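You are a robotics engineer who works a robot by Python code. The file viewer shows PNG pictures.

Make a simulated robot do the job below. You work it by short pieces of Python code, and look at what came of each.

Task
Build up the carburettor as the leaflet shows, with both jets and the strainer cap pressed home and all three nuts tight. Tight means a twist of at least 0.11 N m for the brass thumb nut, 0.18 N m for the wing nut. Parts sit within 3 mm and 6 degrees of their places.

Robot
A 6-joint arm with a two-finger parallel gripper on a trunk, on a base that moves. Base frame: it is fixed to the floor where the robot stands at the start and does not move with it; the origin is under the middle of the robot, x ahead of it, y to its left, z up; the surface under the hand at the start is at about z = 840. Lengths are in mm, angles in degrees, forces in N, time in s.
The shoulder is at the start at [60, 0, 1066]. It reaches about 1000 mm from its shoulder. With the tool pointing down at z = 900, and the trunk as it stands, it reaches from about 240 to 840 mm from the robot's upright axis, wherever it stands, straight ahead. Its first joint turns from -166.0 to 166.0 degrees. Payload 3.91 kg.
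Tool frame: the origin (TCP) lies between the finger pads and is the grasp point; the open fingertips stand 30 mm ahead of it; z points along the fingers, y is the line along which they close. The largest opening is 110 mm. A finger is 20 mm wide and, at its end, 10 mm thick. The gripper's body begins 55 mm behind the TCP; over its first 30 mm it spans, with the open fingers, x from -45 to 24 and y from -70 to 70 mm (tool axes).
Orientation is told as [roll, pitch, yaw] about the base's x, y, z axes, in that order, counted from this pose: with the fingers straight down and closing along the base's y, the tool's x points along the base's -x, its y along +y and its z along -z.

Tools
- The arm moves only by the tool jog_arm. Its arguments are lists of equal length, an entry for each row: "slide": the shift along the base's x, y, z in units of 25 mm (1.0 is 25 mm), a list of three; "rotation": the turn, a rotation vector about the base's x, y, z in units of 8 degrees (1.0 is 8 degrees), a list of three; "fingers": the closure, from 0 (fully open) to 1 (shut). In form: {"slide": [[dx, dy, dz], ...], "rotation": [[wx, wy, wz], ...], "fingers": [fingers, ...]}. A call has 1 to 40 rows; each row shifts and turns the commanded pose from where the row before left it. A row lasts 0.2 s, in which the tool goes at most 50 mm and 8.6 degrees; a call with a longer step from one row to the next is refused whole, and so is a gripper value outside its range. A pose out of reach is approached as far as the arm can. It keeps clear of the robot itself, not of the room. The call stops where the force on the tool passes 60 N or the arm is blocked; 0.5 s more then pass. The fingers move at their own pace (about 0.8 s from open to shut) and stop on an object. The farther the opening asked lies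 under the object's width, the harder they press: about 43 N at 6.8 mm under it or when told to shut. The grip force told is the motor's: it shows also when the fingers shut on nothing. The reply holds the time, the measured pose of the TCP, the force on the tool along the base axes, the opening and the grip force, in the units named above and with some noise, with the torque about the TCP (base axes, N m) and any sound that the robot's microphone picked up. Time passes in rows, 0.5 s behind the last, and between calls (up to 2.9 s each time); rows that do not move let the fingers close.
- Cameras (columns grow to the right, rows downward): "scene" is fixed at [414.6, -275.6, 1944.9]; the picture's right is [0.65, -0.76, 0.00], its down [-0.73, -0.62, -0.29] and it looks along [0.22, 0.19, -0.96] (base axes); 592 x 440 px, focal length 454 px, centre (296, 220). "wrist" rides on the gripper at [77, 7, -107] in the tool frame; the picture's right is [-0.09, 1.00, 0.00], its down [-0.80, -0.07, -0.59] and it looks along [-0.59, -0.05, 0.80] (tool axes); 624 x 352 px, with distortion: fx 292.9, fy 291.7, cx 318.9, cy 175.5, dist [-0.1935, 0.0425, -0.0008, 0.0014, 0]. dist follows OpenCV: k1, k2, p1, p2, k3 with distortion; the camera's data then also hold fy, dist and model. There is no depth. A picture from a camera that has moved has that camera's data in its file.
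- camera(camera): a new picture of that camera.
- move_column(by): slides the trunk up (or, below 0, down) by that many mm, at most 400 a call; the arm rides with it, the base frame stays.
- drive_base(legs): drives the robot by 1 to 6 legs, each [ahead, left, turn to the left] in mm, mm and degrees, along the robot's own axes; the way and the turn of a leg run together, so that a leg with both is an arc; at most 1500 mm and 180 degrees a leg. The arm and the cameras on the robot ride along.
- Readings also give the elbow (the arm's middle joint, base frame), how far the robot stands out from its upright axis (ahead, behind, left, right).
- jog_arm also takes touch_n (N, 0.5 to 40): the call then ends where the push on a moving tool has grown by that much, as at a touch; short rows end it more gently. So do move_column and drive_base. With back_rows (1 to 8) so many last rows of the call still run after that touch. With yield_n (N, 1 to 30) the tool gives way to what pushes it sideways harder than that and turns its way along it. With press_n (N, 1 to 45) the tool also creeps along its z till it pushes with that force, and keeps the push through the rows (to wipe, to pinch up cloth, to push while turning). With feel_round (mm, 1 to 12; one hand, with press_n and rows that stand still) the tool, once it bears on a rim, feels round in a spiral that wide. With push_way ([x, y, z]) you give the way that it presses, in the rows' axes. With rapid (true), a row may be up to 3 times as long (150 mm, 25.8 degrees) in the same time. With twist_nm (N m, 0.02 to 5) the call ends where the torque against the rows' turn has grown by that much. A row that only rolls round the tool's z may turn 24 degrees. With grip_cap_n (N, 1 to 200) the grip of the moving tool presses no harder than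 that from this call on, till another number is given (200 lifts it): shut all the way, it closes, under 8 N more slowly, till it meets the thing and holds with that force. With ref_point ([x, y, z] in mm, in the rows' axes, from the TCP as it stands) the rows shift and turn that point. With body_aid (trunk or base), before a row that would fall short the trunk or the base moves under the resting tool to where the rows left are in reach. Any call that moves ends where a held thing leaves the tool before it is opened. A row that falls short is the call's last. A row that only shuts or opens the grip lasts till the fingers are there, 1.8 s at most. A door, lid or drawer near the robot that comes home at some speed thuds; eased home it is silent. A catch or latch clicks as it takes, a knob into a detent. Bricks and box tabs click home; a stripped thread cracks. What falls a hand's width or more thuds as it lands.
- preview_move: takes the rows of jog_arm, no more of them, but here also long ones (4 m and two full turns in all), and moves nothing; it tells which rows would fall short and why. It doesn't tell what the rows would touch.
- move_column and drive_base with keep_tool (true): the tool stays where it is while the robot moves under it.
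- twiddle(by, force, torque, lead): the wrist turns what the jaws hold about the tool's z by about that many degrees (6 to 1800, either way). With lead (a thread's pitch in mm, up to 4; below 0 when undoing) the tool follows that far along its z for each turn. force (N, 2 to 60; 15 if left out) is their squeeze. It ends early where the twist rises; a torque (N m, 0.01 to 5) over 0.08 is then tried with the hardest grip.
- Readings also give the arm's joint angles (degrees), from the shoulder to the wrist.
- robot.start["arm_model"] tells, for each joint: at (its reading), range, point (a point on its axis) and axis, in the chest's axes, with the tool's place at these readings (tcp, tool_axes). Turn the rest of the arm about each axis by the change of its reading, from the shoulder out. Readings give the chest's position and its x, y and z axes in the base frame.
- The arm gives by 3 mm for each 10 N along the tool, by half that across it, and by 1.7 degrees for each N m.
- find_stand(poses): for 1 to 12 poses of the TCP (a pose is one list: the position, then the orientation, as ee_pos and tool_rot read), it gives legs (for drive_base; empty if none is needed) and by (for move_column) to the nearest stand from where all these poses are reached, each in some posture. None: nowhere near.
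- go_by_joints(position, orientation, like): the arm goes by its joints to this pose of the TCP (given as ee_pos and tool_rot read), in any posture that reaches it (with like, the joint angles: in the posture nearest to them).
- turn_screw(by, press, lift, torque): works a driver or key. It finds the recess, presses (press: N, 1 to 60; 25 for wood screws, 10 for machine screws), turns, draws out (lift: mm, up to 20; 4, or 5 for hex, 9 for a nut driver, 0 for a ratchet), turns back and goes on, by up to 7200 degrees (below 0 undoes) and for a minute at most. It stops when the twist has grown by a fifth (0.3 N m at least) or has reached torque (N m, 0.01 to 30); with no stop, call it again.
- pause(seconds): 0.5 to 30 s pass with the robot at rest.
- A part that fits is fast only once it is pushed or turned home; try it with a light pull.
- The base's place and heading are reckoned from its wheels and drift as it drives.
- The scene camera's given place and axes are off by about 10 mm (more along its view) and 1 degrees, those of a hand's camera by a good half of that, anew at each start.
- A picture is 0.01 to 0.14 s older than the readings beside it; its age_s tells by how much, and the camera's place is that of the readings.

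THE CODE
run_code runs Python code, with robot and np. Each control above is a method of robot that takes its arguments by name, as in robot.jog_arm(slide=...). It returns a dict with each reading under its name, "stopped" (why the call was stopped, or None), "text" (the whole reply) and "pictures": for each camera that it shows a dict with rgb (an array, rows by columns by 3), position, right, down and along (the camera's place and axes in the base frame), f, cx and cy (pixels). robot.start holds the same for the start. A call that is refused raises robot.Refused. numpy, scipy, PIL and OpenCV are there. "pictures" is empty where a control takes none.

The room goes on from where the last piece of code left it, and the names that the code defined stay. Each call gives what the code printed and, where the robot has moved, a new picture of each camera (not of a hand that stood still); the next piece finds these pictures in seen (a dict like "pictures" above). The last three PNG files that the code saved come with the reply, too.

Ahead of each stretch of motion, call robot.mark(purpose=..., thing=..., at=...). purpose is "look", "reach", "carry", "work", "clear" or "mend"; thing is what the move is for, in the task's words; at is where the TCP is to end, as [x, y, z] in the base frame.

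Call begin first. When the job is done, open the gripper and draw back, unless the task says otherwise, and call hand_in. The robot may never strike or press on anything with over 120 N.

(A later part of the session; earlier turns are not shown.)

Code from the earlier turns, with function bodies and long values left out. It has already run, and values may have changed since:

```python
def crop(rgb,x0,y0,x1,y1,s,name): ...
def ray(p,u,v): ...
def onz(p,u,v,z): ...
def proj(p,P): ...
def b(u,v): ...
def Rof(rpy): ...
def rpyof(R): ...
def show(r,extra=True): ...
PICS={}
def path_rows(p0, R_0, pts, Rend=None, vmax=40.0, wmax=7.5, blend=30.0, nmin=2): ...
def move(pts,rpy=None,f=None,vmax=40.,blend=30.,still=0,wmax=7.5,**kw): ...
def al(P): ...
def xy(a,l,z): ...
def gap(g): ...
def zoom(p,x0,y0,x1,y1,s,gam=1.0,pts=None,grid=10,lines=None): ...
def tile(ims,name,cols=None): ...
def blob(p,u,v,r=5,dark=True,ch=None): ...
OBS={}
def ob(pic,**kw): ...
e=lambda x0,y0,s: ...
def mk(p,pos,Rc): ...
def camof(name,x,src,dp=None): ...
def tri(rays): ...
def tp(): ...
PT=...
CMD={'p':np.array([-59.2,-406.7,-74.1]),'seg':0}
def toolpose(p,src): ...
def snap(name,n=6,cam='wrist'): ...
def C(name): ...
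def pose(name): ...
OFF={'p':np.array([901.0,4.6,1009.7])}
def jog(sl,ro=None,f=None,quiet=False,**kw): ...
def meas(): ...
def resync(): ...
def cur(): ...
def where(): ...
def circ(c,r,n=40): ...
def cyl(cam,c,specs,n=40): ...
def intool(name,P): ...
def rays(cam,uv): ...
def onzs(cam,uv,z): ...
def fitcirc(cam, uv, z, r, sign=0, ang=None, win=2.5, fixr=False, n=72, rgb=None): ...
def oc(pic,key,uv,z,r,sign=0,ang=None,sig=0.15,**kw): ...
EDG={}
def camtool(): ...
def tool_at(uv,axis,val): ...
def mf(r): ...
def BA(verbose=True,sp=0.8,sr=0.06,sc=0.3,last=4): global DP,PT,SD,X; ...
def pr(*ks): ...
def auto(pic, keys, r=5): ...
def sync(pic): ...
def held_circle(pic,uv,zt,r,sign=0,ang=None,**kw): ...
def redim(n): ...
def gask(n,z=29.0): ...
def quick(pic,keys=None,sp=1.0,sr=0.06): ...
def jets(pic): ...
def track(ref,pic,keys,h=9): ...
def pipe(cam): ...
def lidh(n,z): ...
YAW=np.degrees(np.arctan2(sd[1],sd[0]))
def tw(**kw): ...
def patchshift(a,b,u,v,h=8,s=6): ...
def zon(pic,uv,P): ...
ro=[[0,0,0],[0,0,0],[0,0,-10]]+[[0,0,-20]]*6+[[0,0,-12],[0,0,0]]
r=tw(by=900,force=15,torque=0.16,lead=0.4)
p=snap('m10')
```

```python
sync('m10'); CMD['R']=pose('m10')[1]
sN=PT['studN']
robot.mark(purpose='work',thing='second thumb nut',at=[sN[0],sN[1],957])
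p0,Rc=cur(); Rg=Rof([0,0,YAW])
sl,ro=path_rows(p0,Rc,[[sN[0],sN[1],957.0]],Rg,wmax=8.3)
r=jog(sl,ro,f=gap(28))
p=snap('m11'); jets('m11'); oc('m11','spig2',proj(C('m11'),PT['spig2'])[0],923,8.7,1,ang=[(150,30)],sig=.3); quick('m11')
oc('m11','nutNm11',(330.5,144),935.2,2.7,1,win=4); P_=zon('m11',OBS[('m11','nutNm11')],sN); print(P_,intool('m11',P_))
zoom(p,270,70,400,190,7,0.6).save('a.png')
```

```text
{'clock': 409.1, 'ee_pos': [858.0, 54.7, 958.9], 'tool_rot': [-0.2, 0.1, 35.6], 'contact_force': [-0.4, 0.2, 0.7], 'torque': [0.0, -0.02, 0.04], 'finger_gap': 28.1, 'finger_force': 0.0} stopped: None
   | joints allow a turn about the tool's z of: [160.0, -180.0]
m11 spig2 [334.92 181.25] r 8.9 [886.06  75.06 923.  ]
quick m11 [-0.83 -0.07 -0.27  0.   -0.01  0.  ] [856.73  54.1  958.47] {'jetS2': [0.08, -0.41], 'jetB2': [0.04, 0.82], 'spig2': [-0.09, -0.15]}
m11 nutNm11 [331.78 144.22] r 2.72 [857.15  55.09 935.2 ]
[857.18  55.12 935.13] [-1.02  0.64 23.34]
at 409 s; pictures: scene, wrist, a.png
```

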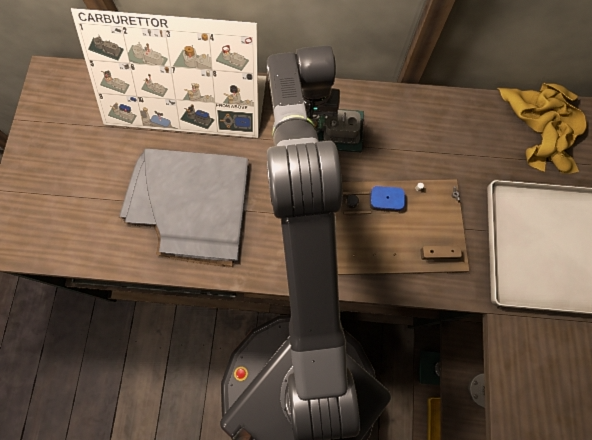

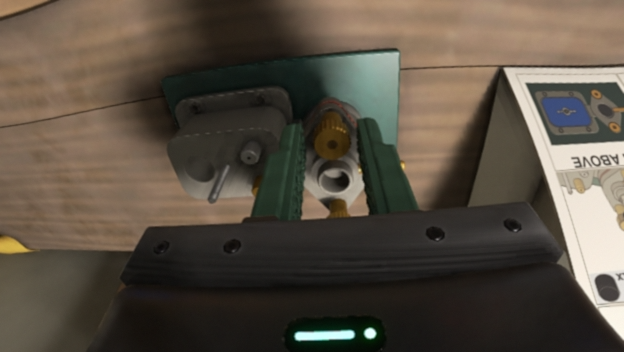

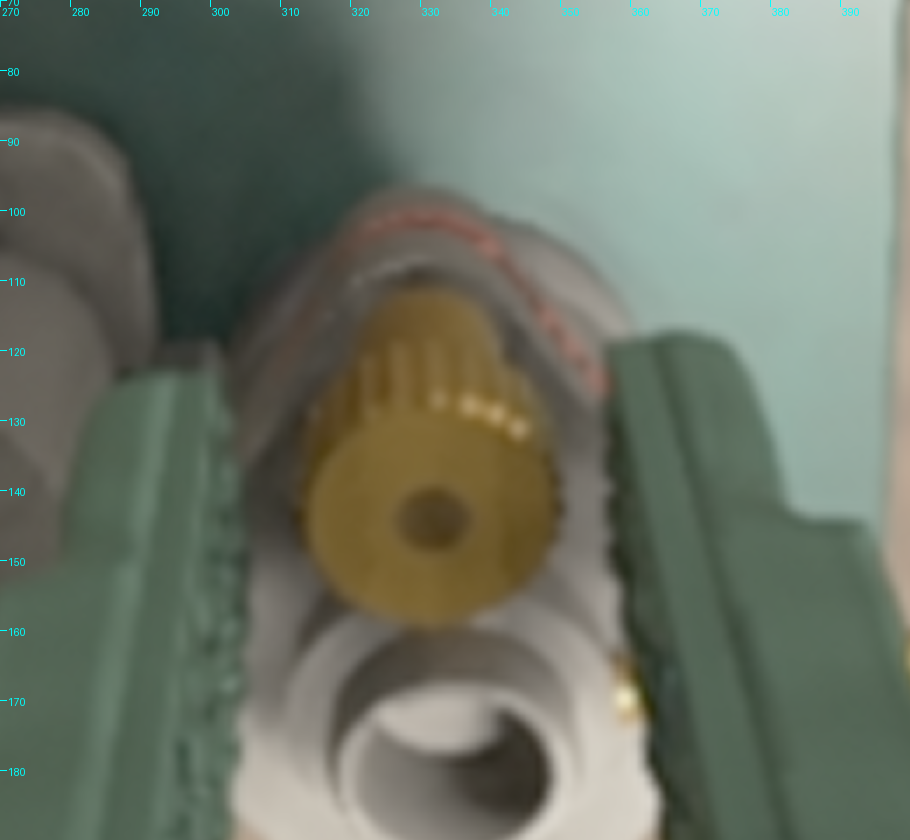

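```python
T,Rt=pose('m11'); d=Rt@np.array([-0.8,0.5,1.5])
r=jog([d,[0,0,0]],f=[gap(28),1],grip_cap_n=200)
r=jog([[0,0,0]]*3)
p=snap('m12'); p['contact']=True
ro=[[0,0,-2]]*2+[[0,0,-3]]*22
r=jog(np.zeros((len(ro),3)),ro,twist_nm=0.14)
p=snap('m13'); p['contact']=True
```

```text
{'clock': 409.9, 'ee_pos': [858.1, 55.9, 956.2], 'tool_rot': [-0.2, 0.2, 35.6], 'contact_force': [2.9, 2.0, -0.8], 'torque': [0.02, 0.03, -0.04], 'finger_gap': 17.8, 'finger_force': 42.9} stopped: None
   | joints allow a turn about the tool's z of: [160.0, -180.0]
{'clock': 410.6, 'ee_pos': [858.1, 55.9, 956.2], 'tool_rot': [-0.2, 0.2, 35.6], 'contact_force': [2.3, 2.3, 0.2], 'torque': [0.01, -0.02, 0.04], 'finger_gap': 17.8, 'finger_force': 42.8} stopped: None
   | mean force: [2.23, 1.67, 0.08]
   | joints allow a turn about the tool's z of: [160.0, -180.0]
{'clock': 411.4, 'ee_pos': [858.0, 55.8, 956.2], 'tool_rot': [-0.1, 0.1, 34.6], 'contact_force': [-0.1, -0.2, 1.1], 'torque': [0.06, 0.08, -0.16], 'finger_gap': 17.8, 'finger_force': 43.2} stopped: stopped in row 2: the torque grew by the amount asked; the commanded pose is now the measured one
   | joints allow a turn about the tool's z of: [160.0, -180.0]
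   | stopped in row 2: the torque grew by the amount asked; the commanded pose is now the measured one
at 411 s; pictures: scene, wrist
```

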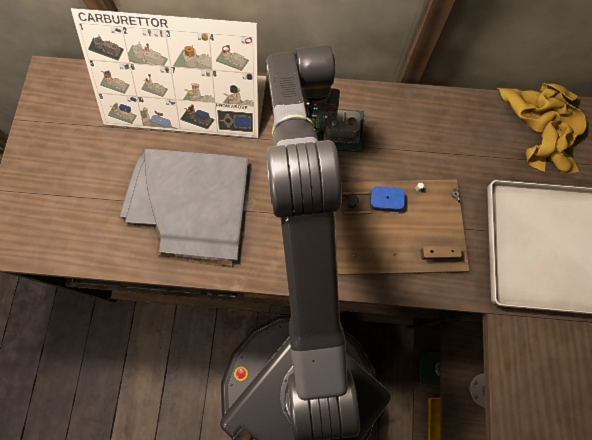

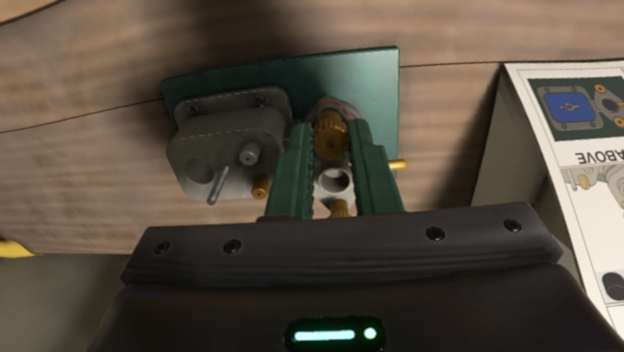

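```python
for i in range(6):
    r=jog(np.zeros((3,3)),[[0,0,-0.3],[0,0,0],[0,0,0]],quiet=True)
    print(r['tool_rot'],r['torque'],r['joint angles'][-1],r['contact_force'],[l for l in r['text'].split('\n') if 'heard' in l])
    if r['torque'][2]>0.15: break
```

```text
[-0.1, 0.4, 34.8] [0.07, -0.13, 0.0] 12.4 [-1.7, -1.1, 0.4] []
[-0.1, 0.3, 34.7] [0.0, 0.06, 0.17] 12.6 [-0.9, -1.3, 0.5] []
at 413 s; pictures: scene, wrist
```

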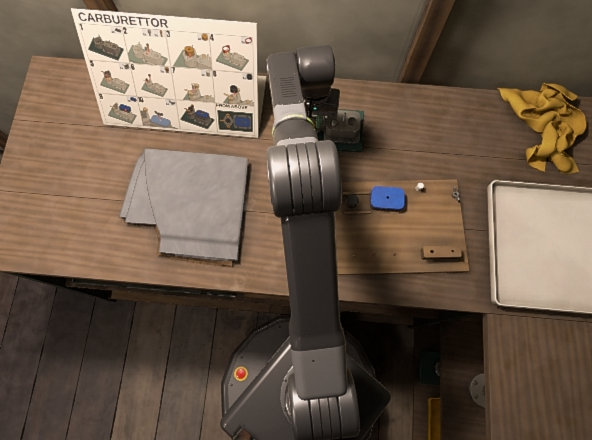

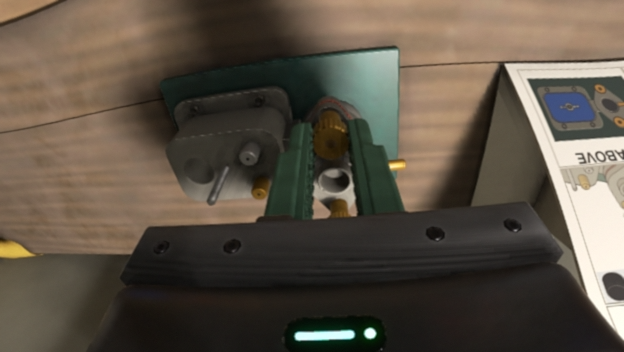

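```python
resync()
robot.mark(purpose='clear',thing='second thumb nut',at=[857.5,55.3,985])
r=jog([[0,0,0]],f=gap(30))
r=move([[857.5,55.3,985]],[0,0,YAW],vmax=20,quiet=True)
p=snap('m14'); where(); resync()
s_=PT['strainer']
robot.mark(purpose='reach',thing='strainer',at=[s_[0],s_[1],899])
r=move([[863,25,998],[s_[0],s_[1],965],[s_[0],s_[1],925]],[0,0,YAW],f=gap(30),blend=40,grip_cap_n=8)
where(); p=snap('s1')
tile([zoom(PICS['m14'],220,40,440,220,4,0.7),zoom(p,240,40,460,220,4,0.9)],'a.png')
```

```text
{'clock': 413.8, 'ee_pos': [858.3, 56.2, 956.1], 'tool_rot': [-0.3, 0.5, 34.6], 'contact_force': [0.2, 0.2, 0.2], 'torque': [0.04, -0.01, 0.03], 'finger_gap': 29.9, 'finger_force': 0.0} stopped: None
   | mean force: [-0.42, -0.7, -0.03]
   | joints allow a turn about the tool's z of: [160.0, -180.0]
meas [856.6   54.41 987.5 ] [-0.11 -0.03 35.37] cmd [857.5  55.3 985. ] [ 0.    0.   35.66]
{'clock': 417.3, 'ee_pos': [926.0, -245.0, 926.1], 'tool_rot': [0.2, 0.0, 35.9], 'contact_force': [1.1, -0.6, -0.7], 'torque': [0.03, -0.03, 0.0], 'finger_gap': 29.9, 'finger_force': 0.1} stopped: None
   | joints allow a turn about the tool's z of: [190.0, -150.0]
meas [ 925.74 -245.52  925.82] [ 0.14 -0.02 35.87] cmd [ 925.72 -245.39  925.  ] [ 0.    0.   35.66]
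at 417 s; pictures: scene, wrist, a.png
```

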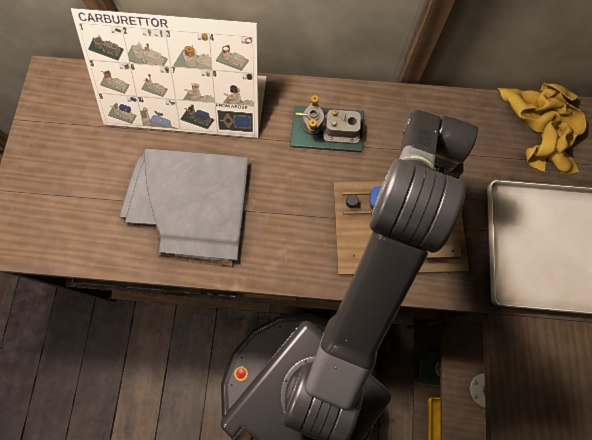

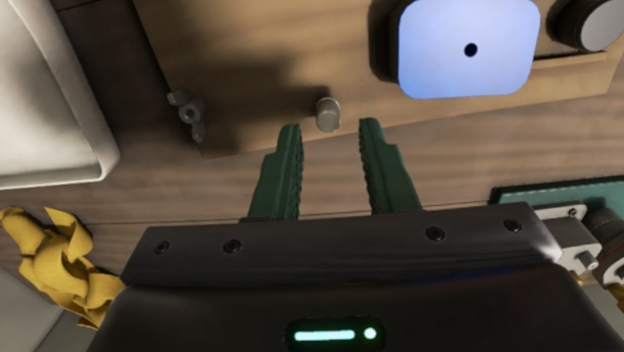

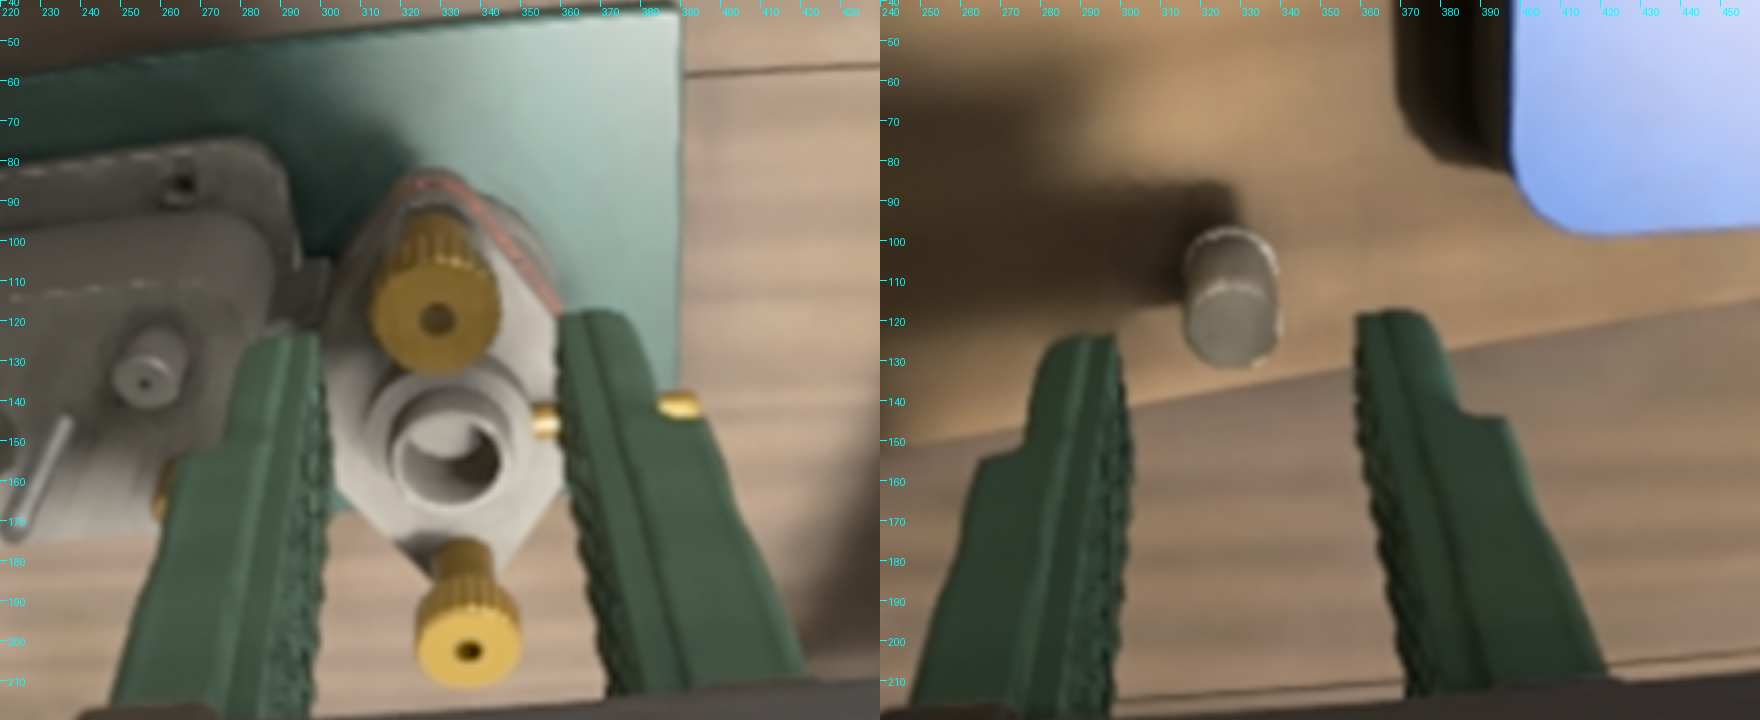

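```python
s1=PICS['s1']; m14=PICS['m14']
OBS.pop(('m11','jetB2'),None)
OBS[('m14','jetS2')]=blob(m14,256,135.7,4); oc('m14','spig2',(332,154.5),923,8.8,1,ang=[(150,30)],sig=.3); oc('m14','nutF',(337.3,202.3),935,2.7,1); oc('m14','nutN',(329.5,119.5),935,2.7,1)
OBS[('m11','nutN')]=OBS[('m11','nutNm11')]; OBS[('m10','nutN')]=OBS[('m10','nutNm10')]
oc('s1','cover',(470,50),876,4,1); oc('s1','strainer',(328,121.5),874.7,7.2,0,ang=[(180,0)],sig=.3,fixr=False)
oc('tray1','strainer',OBS[('tray1','strainer')],874.7,7.3,-1,sig=.3); oc('g1','strainer',(45,13),874.7,7.3,-1,ang=[(170,330)],sig=.5)
oc('l4','strainer',(427,195),874.7,7.3,-1,sig=.3); oc('l4','cover',(525,126),876,4,1); oc('l1','cover',OBS[('l1','cover')],876,4,1); oc('g1','cover',OBS[('g1','cover')],876,4,1); oc('g2','cover',OBS[('g2','cover')],876,4,1)
oc('l4','blockS',(240,29),878,3,1,sig=.3)
ob('s1',wing=blob(s1,189.3,112,5),tTR=(204,158),tTL=(607,93))
BA(last=2); pr('strainer','cover','wing','spig2','nutN','nutF','cap')
tile([zoom(s1,300,85,360,145,11,0.8,lines=cyl(C('s1'),PT['strainer'],[(7.3,0),(7.3,-24)])),zoom(PICS['m10'],345,60,405,120,11,1,lines=cyl(C('m10'),PT['spig2'],[(9,0),(8,-16)])),zoom(s1,160,85,220,145,11,0.6),zoom(PICS['l4'],395,160,455,220,11,1,lines=cyl(C('l4'),PT['strainer'],[(7.3,0),(7.3,-24)]))],'a.png',2)
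```

```text
m14 spig2 [332.7  155.82] r 8.81 [885.06  74.38 923.  ]
m14 nutF [337.14 202.77] r 2.45 [912.57  94.67 935.  ]
m14 nutN [329.3  119.78] r 2.74 [857.24  54.66 935.  ]
s1 cover [470.4   49.62] r 3.81 [ 846.84 -201.81  876.  ]
s1 strainer [327.39 121.78] r 7.28 [ 927.42 -245.75  874.7 ]
tray1 strainer [289.64 130.54] r 7.47 [ 925.9  -245.21  874.7 ]
g1 strainer [45.29 12.34] r 8.63 [ 926.   -246.48  874.7 ]
l4 strainer [426.01 195.59] r 7.34 [ 925.81 -245.4   874.7 ]
l4 cover [524.33 125.58] r 3.52 [ 845.88 -202.32  876.  ]
l1 cover [523.89 123.08] r 3.5 [ 846.1  -201.48  876.  ]
g1 cover [169.75 123.64] r 3.64 [ 846.32 -201.82  876.  ]
g2 cover [147.56 148.84] r 3.67 [ 846.29 -201.68  876.  ]
l4 blockS [239.77  29.64] r 3.16 [ 838.53 -403.96  878.  ]
cost 219.9 mount [ 0.48 -4.25 -3.86  0.57  0.14  0.64] sd [0.3  0.22 0.39 0.06 0.09 0.06] scene [ 4.6  -1.03  4.87 -0.25  0.66  0.49 -0.5 ]
  body1 {'plateBR': [-1.4, 0.2], 'studF': [-0.4, -0.9], 'pin': [0.1, -1.0], 'boltR': [0.7, -1.0]}
  tray1 {'plateBR': [2.1, 0.6]}
  jets1 {'tBR': [0.9, -0.1]}
  b2 {'plateBR': [-0.9, 1.4]}
  b3 {'boltL': [-0.1, 1.2]}
  c1 {'studW': [0.6, -1.1]}
  f4 {'studF': [-0.2, 1.1]}
  g1 {'nut2': [1.3, 0.5], 'strainer': [-0.3, 1.5]}
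  n4 {'plateTR': [1.2, -0.1]}
  tips {3: [-0.3, 0.9], 8: [-0.9, 0.2], 11: [0.9, -0.2]}
   m14 dp [ 0.02  0.25  0.07  0.   -0.   -0.02] pose [856.62  54.66 987.58]
   s1 dp [-0.94  0.3  -0.63 -0.02 -0.01  0.03] pose [ 924.81 -245.22  925.19]
strainer [ 925.85 -245.71  875.2 ] [0.58 0.42 0.88] [ 607.12 -740.9 ]
cover [ 846.   -202.24  876.6 ] [0.31 0.44 0.65] [ 567.8  -658.93]
wing [ 970.45 -325.61  862.83] [0.78 0.36 1.07] [ 596.55 -831.79]
spig2 [885.02  74.73 922.98] [0.22 0.21 0.48] [ 761.47 -457.13]
nutN [857.2   54.91 935.14] [0.25 0.22 0.52] [ 727.31 -456.93]
nutF [912.6   94.83 935.04] [0.26 0.24 0.47] [ 795.6  -456.96]
cap [ 785.11 -139.8   871.31] [0.38 0.87 0.92] [ 554.94 -572.67]
at 417 s; pictures: a.png
```

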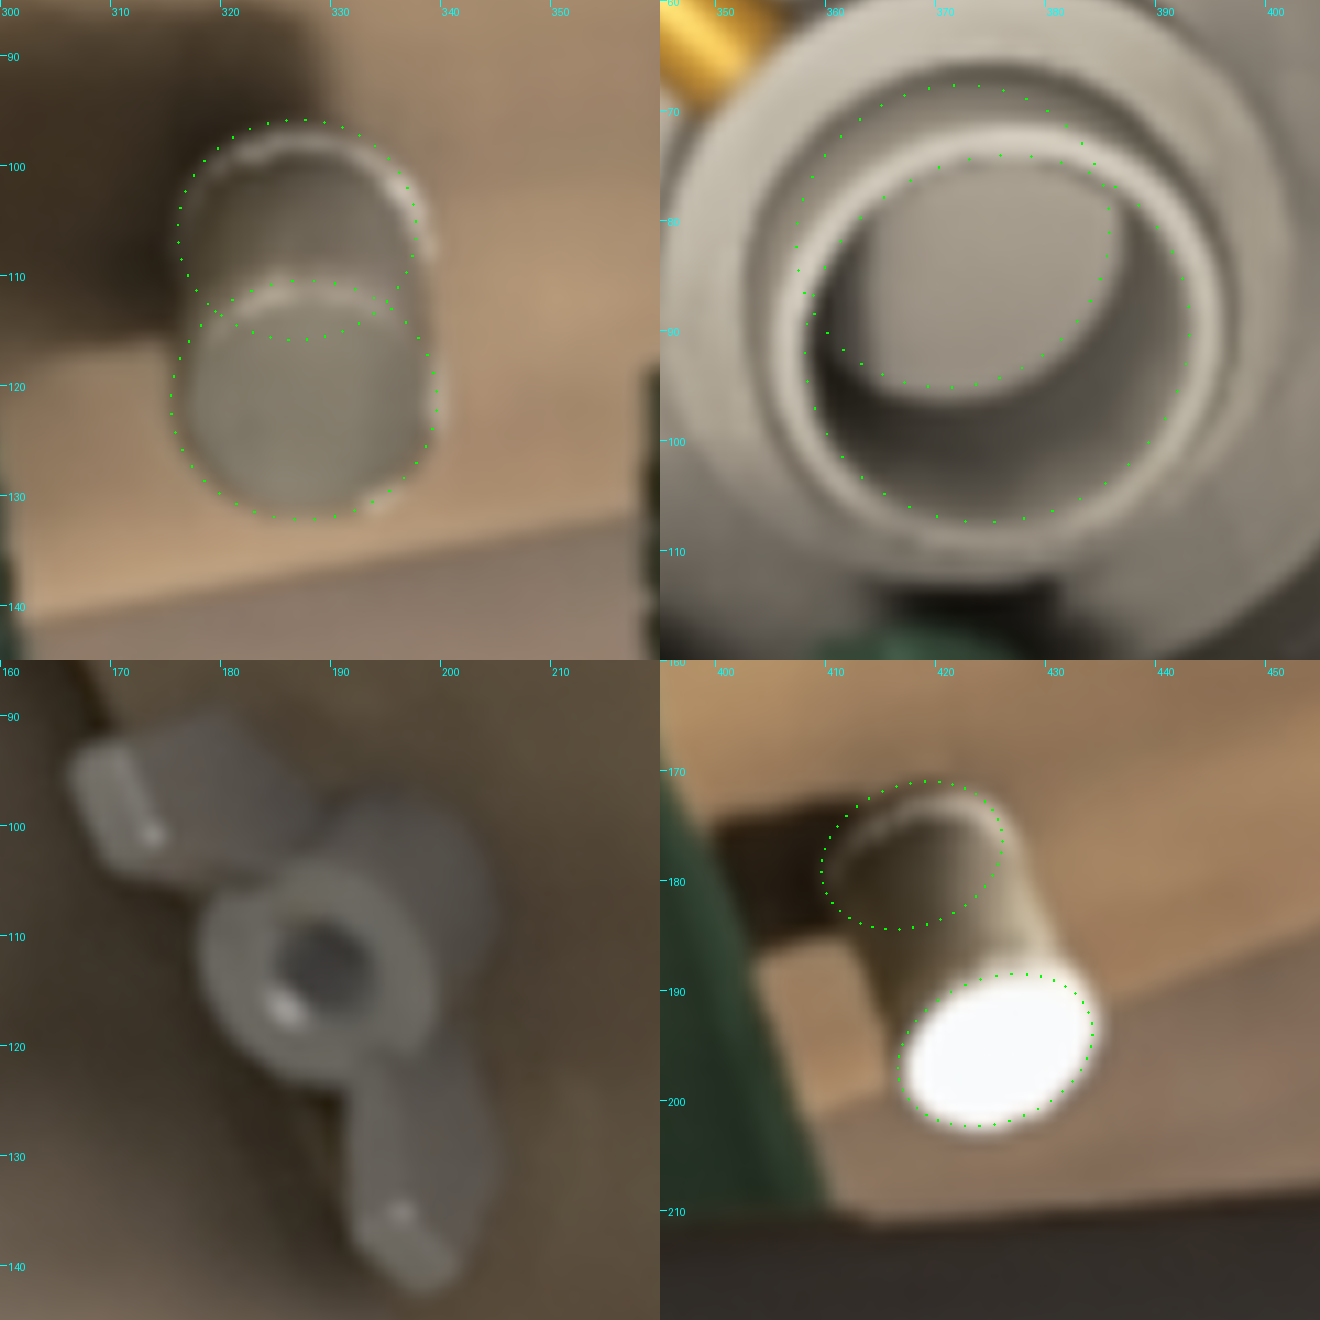

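```python
s_=PT['strainer']
T,Rt=pose('s1'); OFF['p']=OFF['p']+0.6*(T-cur()[0]); CMD['R']=Rt
r=move([[s_[0],s_[1],899.5]],[0,0,YAW],f=gap(24),vmax=9,quiet=True)
p=snap('s2'); oc('s2','cover',proj(C('s2'),PT['cover'])[0],876.6,3.7,1,win=4); oc('s2','strainer',proj(C('s2'),s_)[0],875.2,7.3,0,ang=[(190,350)],sig=.3,win=3,fixr=True)
OBS[('s2','wing')]=blob(p,*proj(C('s2'),PT['wing'])[0],5)
quick('s2'); ts=intool('s2',s_); print(ts)
zoom(p,290,100,370,170,10,0.7,lines=EDG['s2']).save('a.png')
```

```text
s2 cover [496.89  60.59] r 3.85 [ 845.87 -201.24  876.6 ]
s2 strainer [330.47 142.95] r 7.3 [ 926.09 -245.12  875.2 ]
quick s2 [ 0.07 -0.56 -0.54 -0.02 -0.02  0.01] [ 926.01 -245.88  897.87] {'cover': [-0.04, -0.02], 'strainer': [0.28, 0.06], 'wing': [-0.14, 0.03]}
[ 0.15  0.17 22.68]
at 419 s; pictures: scene, wrist, a.png
```

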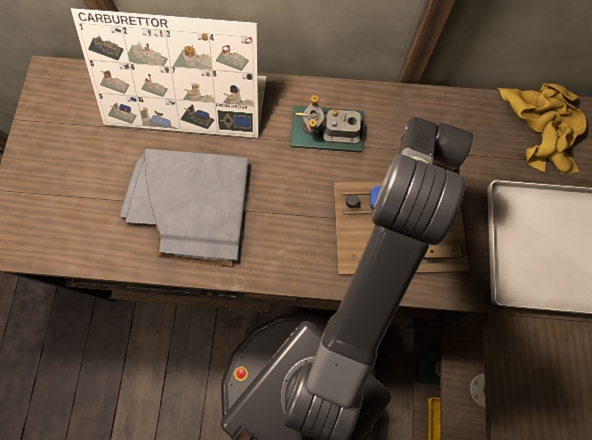

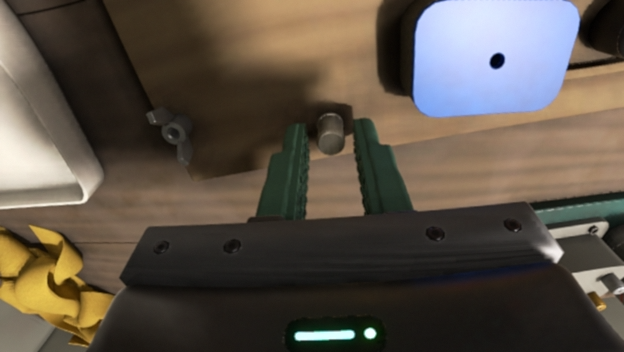

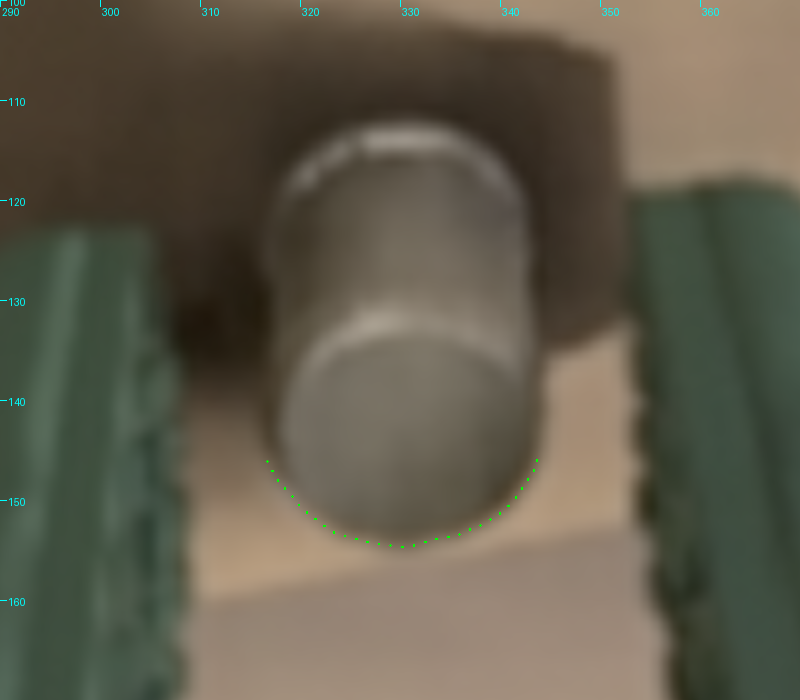

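```python
r=jog([[0,0,0]],f=1,grip_cap_n=10)
sp=PT['spig2']
robot.mark(purpose='carry',thing='strainer',at=[sp[0],sp[1],956])
p0=cur()[0]
r=move([p0+[0,0,80],[sp[0]+5,sp[1]-45,1002],[sp[0],sp[1],1000],[sp[0],sp[1],977]],[0,0,YAW],blend=30)
where(); p=snap('s3'); jets('s3'); oc('s3','nutN',proj(C('s3'),PT['nutN'])[0],935.1,2.7,1,win=4); oc('s3','nutF',proj(C('s3'),PT['nutF'])[0],935.1,2.7,1,win=4); quick('s3'); tb=intool('s3',sp); print(tb)
hs=held_circle('s3',(330.5,143),22.7,7.3,0,ang=[(215,325)],fixr=True)[0]
zoom(p,260,50,400,200,7,0.7,lines=cyl(C('s3'),sp,[(9,0)])+cyl(camtool(),hs,[(7.3,0),(7.3,23)])).save('a.png')
```

```text
{'clock': 420.0, 'ee_pos': [926.5, -245.1, 899.4], 'tool_rot': [0.2, 0.0, 35.4], 'contact_force': [-0.2, -0.5, 2.3], 'torque': [-0.05, -0.01, 0.0], 'finger_gap': 14.6, 'finger_force': 10.0} stopped: None
   | mean force: [0.25, -0.08, 0.56]
   | joints allow a turn about the tool's z of: [190.0, -150.0]
{'clock': 423.0, 'ee_pos': [885.8, 76.5, 974.4], 'tool_rot': [0.2, 0.0, 35.4], 'contact_force': [0.5, 0.0, 0.8], 'torque': [-0.01, -0.01, 0.0], 'finger_gap': 14.6, 'finger_force': 10.1} stopped: None
   | joints allow a turn about the tool's z of: [160.0, -180.0]
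meas [885.45  76.1  973.74] [ 0.16  0.04 35.32] cmd [885.02  74.73 977.  ] [ 0.    0.   35.66]
s3 nutN [322.78  68.67] r 3.01 [857.07  55.12 935.1 ]
s3 nutF [334.11 175.87] r 2.62 [912.43  95.59 935.1 ]
quick s3 [ 0.37 -0.3  -0.53 -0.01 -0.   -0.09] [885.82  75.8  973.21] {'jetS2': [-0.1, 0.09], 'jetB2': [-0.16, 0.03], 'nutN': [0.33, 0.02], 'nutF': [-0.33, -0.06]}
[ 1.23 -0.54 50.23]
held s3 [ 0.27 -0.2  22.7 ] r 7.3
at 423 s; pictures: scene, wrist, a.png
```

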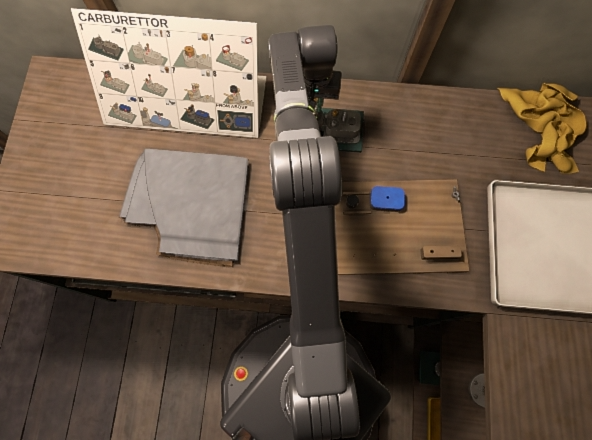

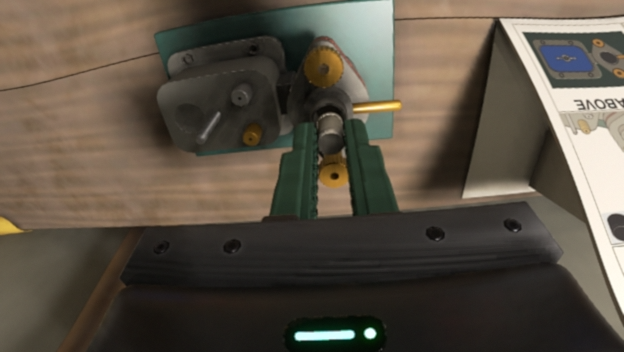

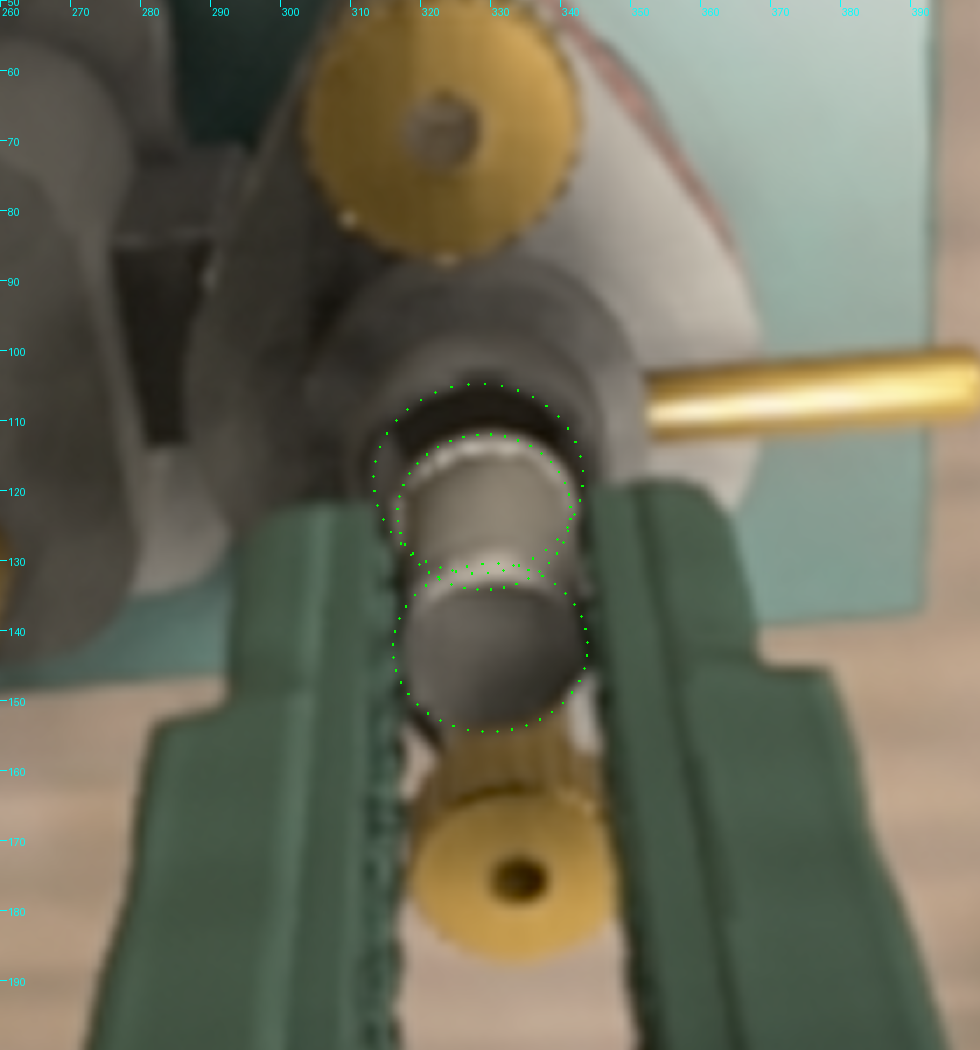

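```python
T,Rt=pose('s3'); sync('s3'); d=Rt@np.array([tb[0]-hs[0],tb[1]-hs[1],0])*0.85; d[2]=0
r=jog([d+[0,0,-1.2],[0,0,-1.5],[0,0,-1.5]]+[[0,0,-2]]*5+[[0,0,-1.2]]*8,touch_n=3)
where(); p=snap('s4'); p['contact']=True
oc('s4','nutN',proj(C('s4'),PT['nutN'])[0],935.1,2.7,1,win=4); jets('s4'); quick('s4'); print(intool('s4',sp))
held_circle('s4',(330.5,143),22.7,7.3,0,ang=[(215,325)],fixr=True)
zoom(p,260,50,400,200,7,0.7).save('a.png')
```

```text
{'clock': 424.6, 'ee_pos': [886.0, 75.1, 968.4], 'tool_rot': [0.3, 0.1, 35.4], 'contact_force': [-0.9, 0.0, 0.5], 'torque': [-0.01, 0.01, 0.0], 'finger_gap': 14.6, 'finger_force': 9.9} stopped: stopped in row 6: the force on the tool changed by as much as was asked; the commanded pose now lies on the row's line, as far along as the tool got
   | joints allow a turn about the tool's z of: [160.0, -180.0]
   | stopped in row 6: the force on the tool changed by as much as was asked; the commanded pose now lies on the row's line, as far along as the tool got
meas [885.96  74.94 968.22] [ 0.23  0.1  35.38] cmd [885.96  74.94 968.22] [ 0.23  0.1  35.38]
s4 nutN [325.97  72.11] r 2.34 [856.94  55.38 935.1 ]
quick s4 [ 0.45 -0.25 -0.73  0.02 -0.02  0.06] [886.41  74.7  967.49] {'nutN': [-0.1, -0.13], 'jetS2': [0.39, 0.36], 'jetB2': [0.18, 0.31]}
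[ 1.05  0.65 44.51]
held s4 [ 0.41 -0.12 22.7 ] r 7.3
at 425 s; pictures: scene, wrist, a.png
```

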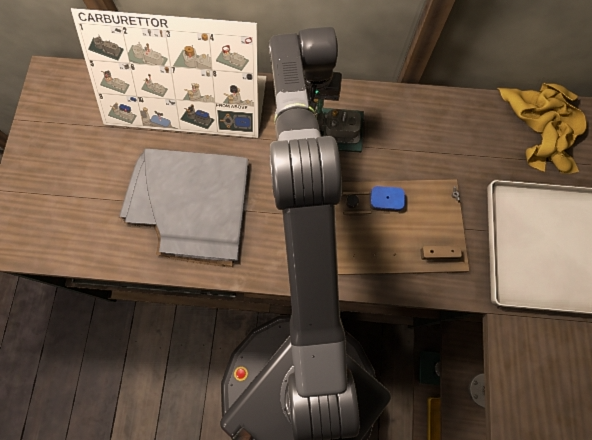

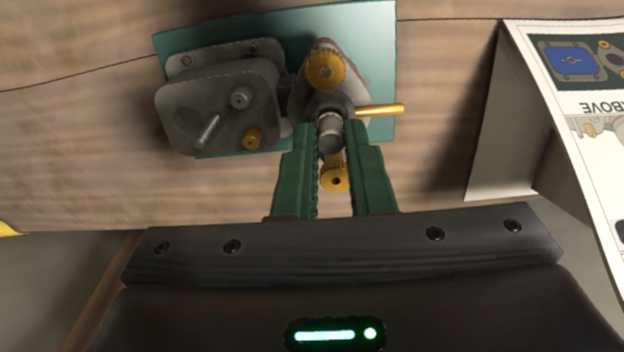

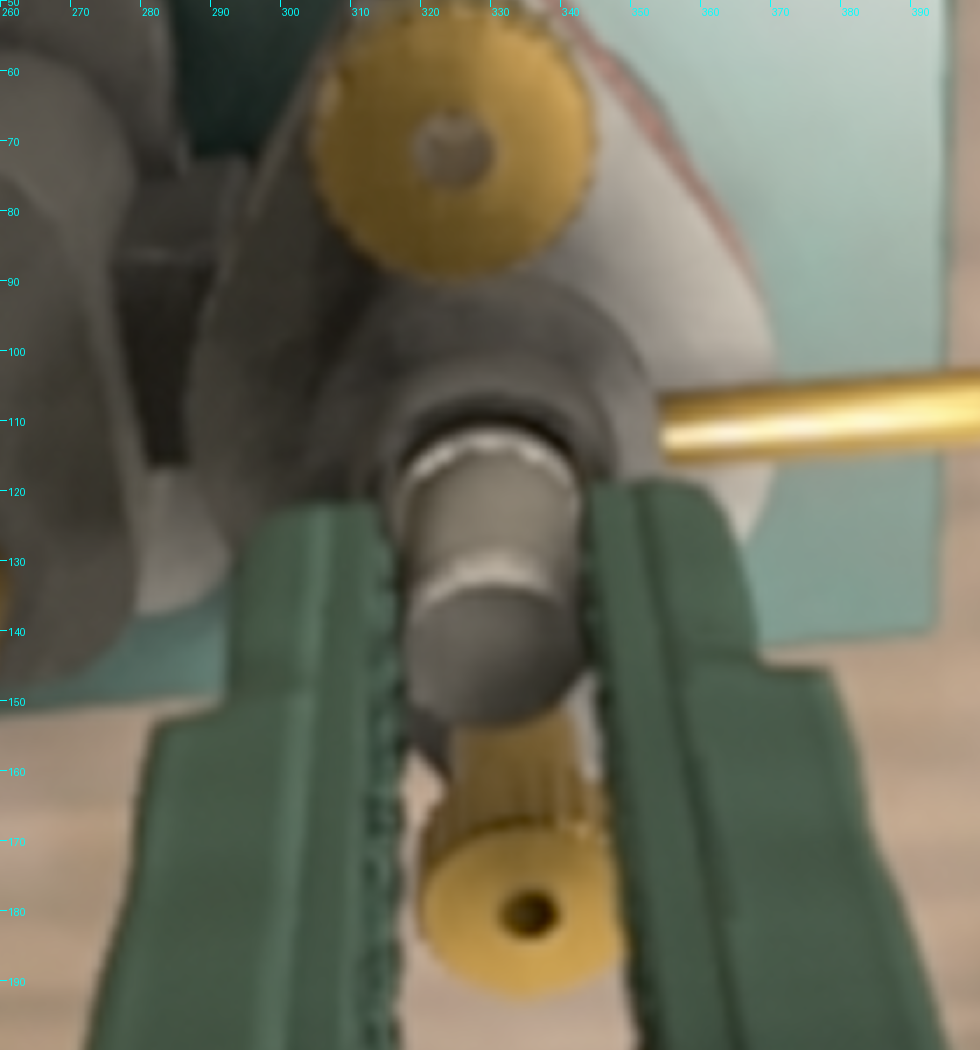

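```python
T,Rt=pose('s4'); d=Rt@np.array([1.15,0.65,0]); d[2]=0
r=jog([d*.6,d*.4+[0,0,-0.5],[0,0,-1]]+[[0,0,-1.5]]*10,touch_n=3)
where(); p=snap('s5'); p['contact']=True
oc('s5','nutF',proj(C('s5'),PT['nutF'])[0],935.1,2.7,1,win=4); jets('s5'); quick('s5'); print(intool('s5',sp))
held_circle('s5',(330.5,143),22.7,7.3,0,ang=[(215,325)],fixr=True)
zoom(p,260,50,400,200,7,0.7).save('a.png')
```

```text
{'clock': 427.8, 'ee_pos': [886.2, 75.1, 954.5], 'tool_rot': [0.2, 0.0, 35.4], 'contact_force': [-0.5, -0.4, 1.2], 'torque': [0.01, 0.01, 0.02], 'finger_gap': 14.6, 'finger_force': 9.5} stopped: stopped in row 13: the force on the tool changed by as much as was asked; the commanded pose now lies on the row's line, as far along as the tool got
   | joints allow a turn about the tool's z of: [160.0, -180.0]
   | stopped in row 13: the force on the tool changed by as much as was asked; the commanded pose now lies on the row's line, as far along as the tool got
meas [885.97  75.02 954.09] [ 0.15  0.04 35.3 ] cmd [885.97  75.02 954.09] [ 0.15  0.04 35.3 ]
s5 nutF [336.48 194.66] r 2.6 [911.83  94.61 935.1 ]
quick s5 [ 0.3  -0.09  0.59  0.   -0.   -0.  ] [886.27  74.93 954.69] {'nutF': [-0.01, 0.02], 'jetS2': [-0.03, -0.12], 'jetB2': [0.06, 0.07]}
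[ 1.11  0.47 31.71]
held s5 [ 0.3 -0.2 22.7] r 7.3
at 428 s; pictures: scene, wrist, a.png
```

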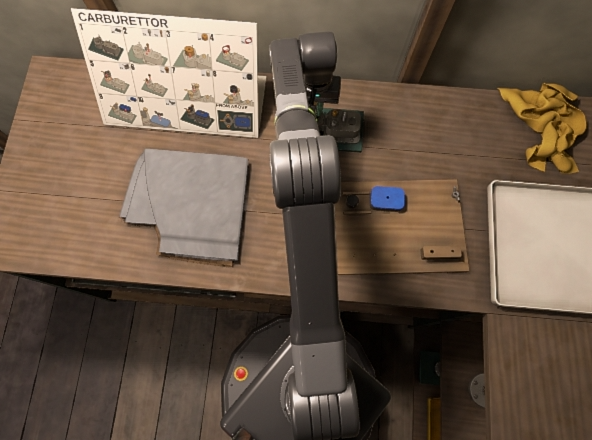

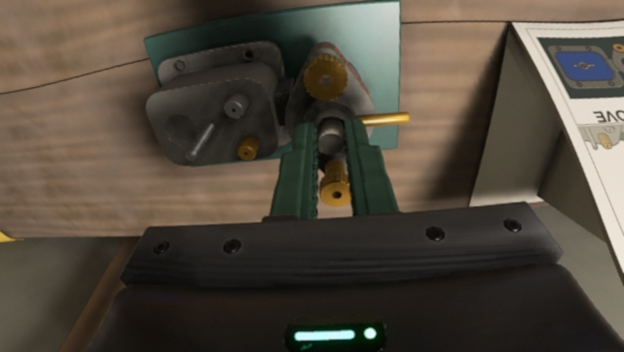

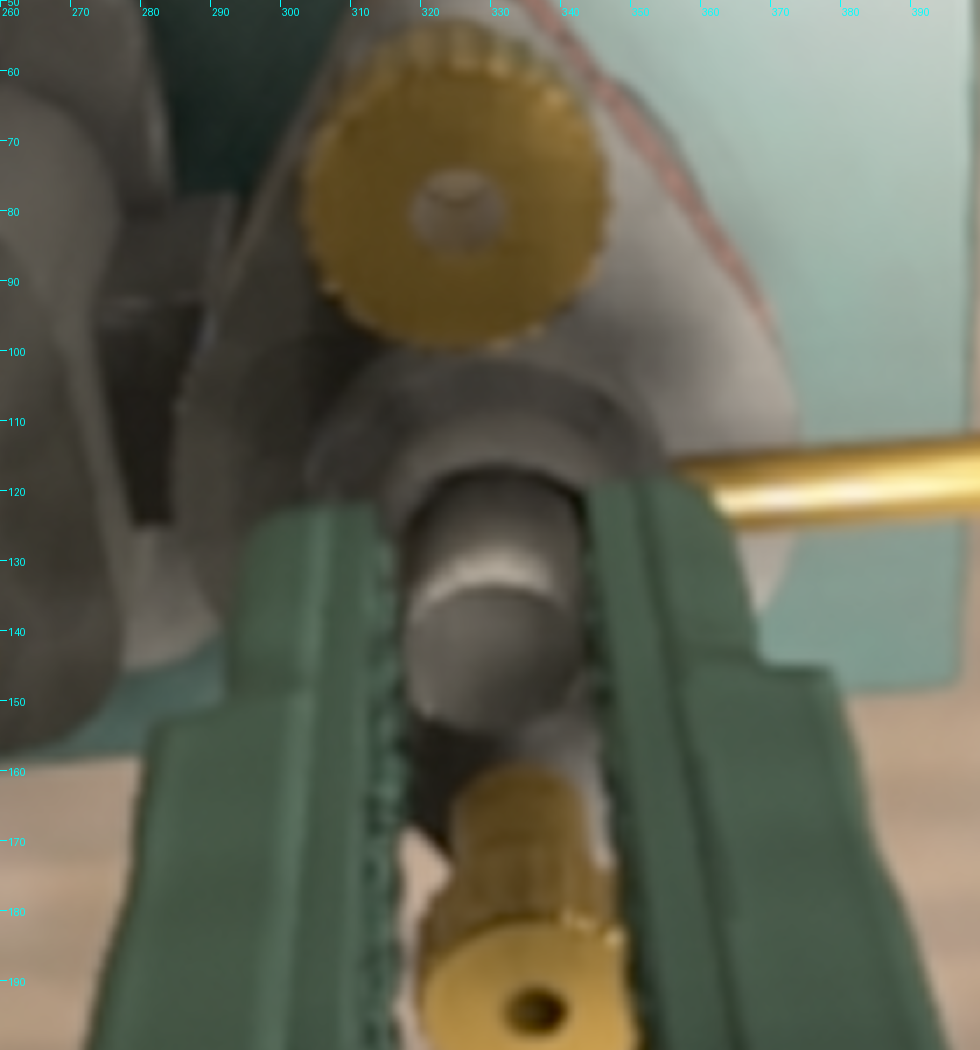

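```python
robot.mark(purpose='clear',thing='strainer',at=[885.5,75,985])
r=jog([[0,0,0]],f=gap(24),quiet=True)
r=move([[885.5,75,985]],[0,0,YAW],vmax=20,f=gap(38),quiet=True)
p=snap('s6'); where(); resync()
c_=PT['cap']
robot.mark(purpose='reach',thing='strainer cap',at=[c_[0],c_[1],892])
r=move([[868,45,998],[c_[0],c_[1],960],[c_[0],c_[1],918]],[0,0,YAW],blend=40)
where(); p=snap('k1')
tile([zoom(PICS['s6'],250,20,420,200,5,0.7),zoom(p,240,30,410,210,5,0.6)],'a.png')
```

```text
meas [886.7   72.11 986.57] [ 0.16  0.19 35.83] cmd [885.5  75.  985. ] [ 0.    0.   35.66]
{'clock': 431.8, 'ee_pos': [782.5, -136.5, 920.8], 'tool_rot': [-0.2, 0.1, 35.9], 'contact_force': [-0.5, -0.4, 0.4], 'torque': [-0.03, 0.01, -0.03], 'finger_gap': 38.3, 'finger_force': 0.0} stopped: None
   | joints allow a turn about the tool's z of: [170.0, -170.0]
meas [ 782.25 -137.19  920.05] [-0.2   0.06 35.79] cmd [ 785.11 -139.8   918.  ] [ 0.    0.   35.66]
at 432 s; pictures: scene, wrist, a.png
```

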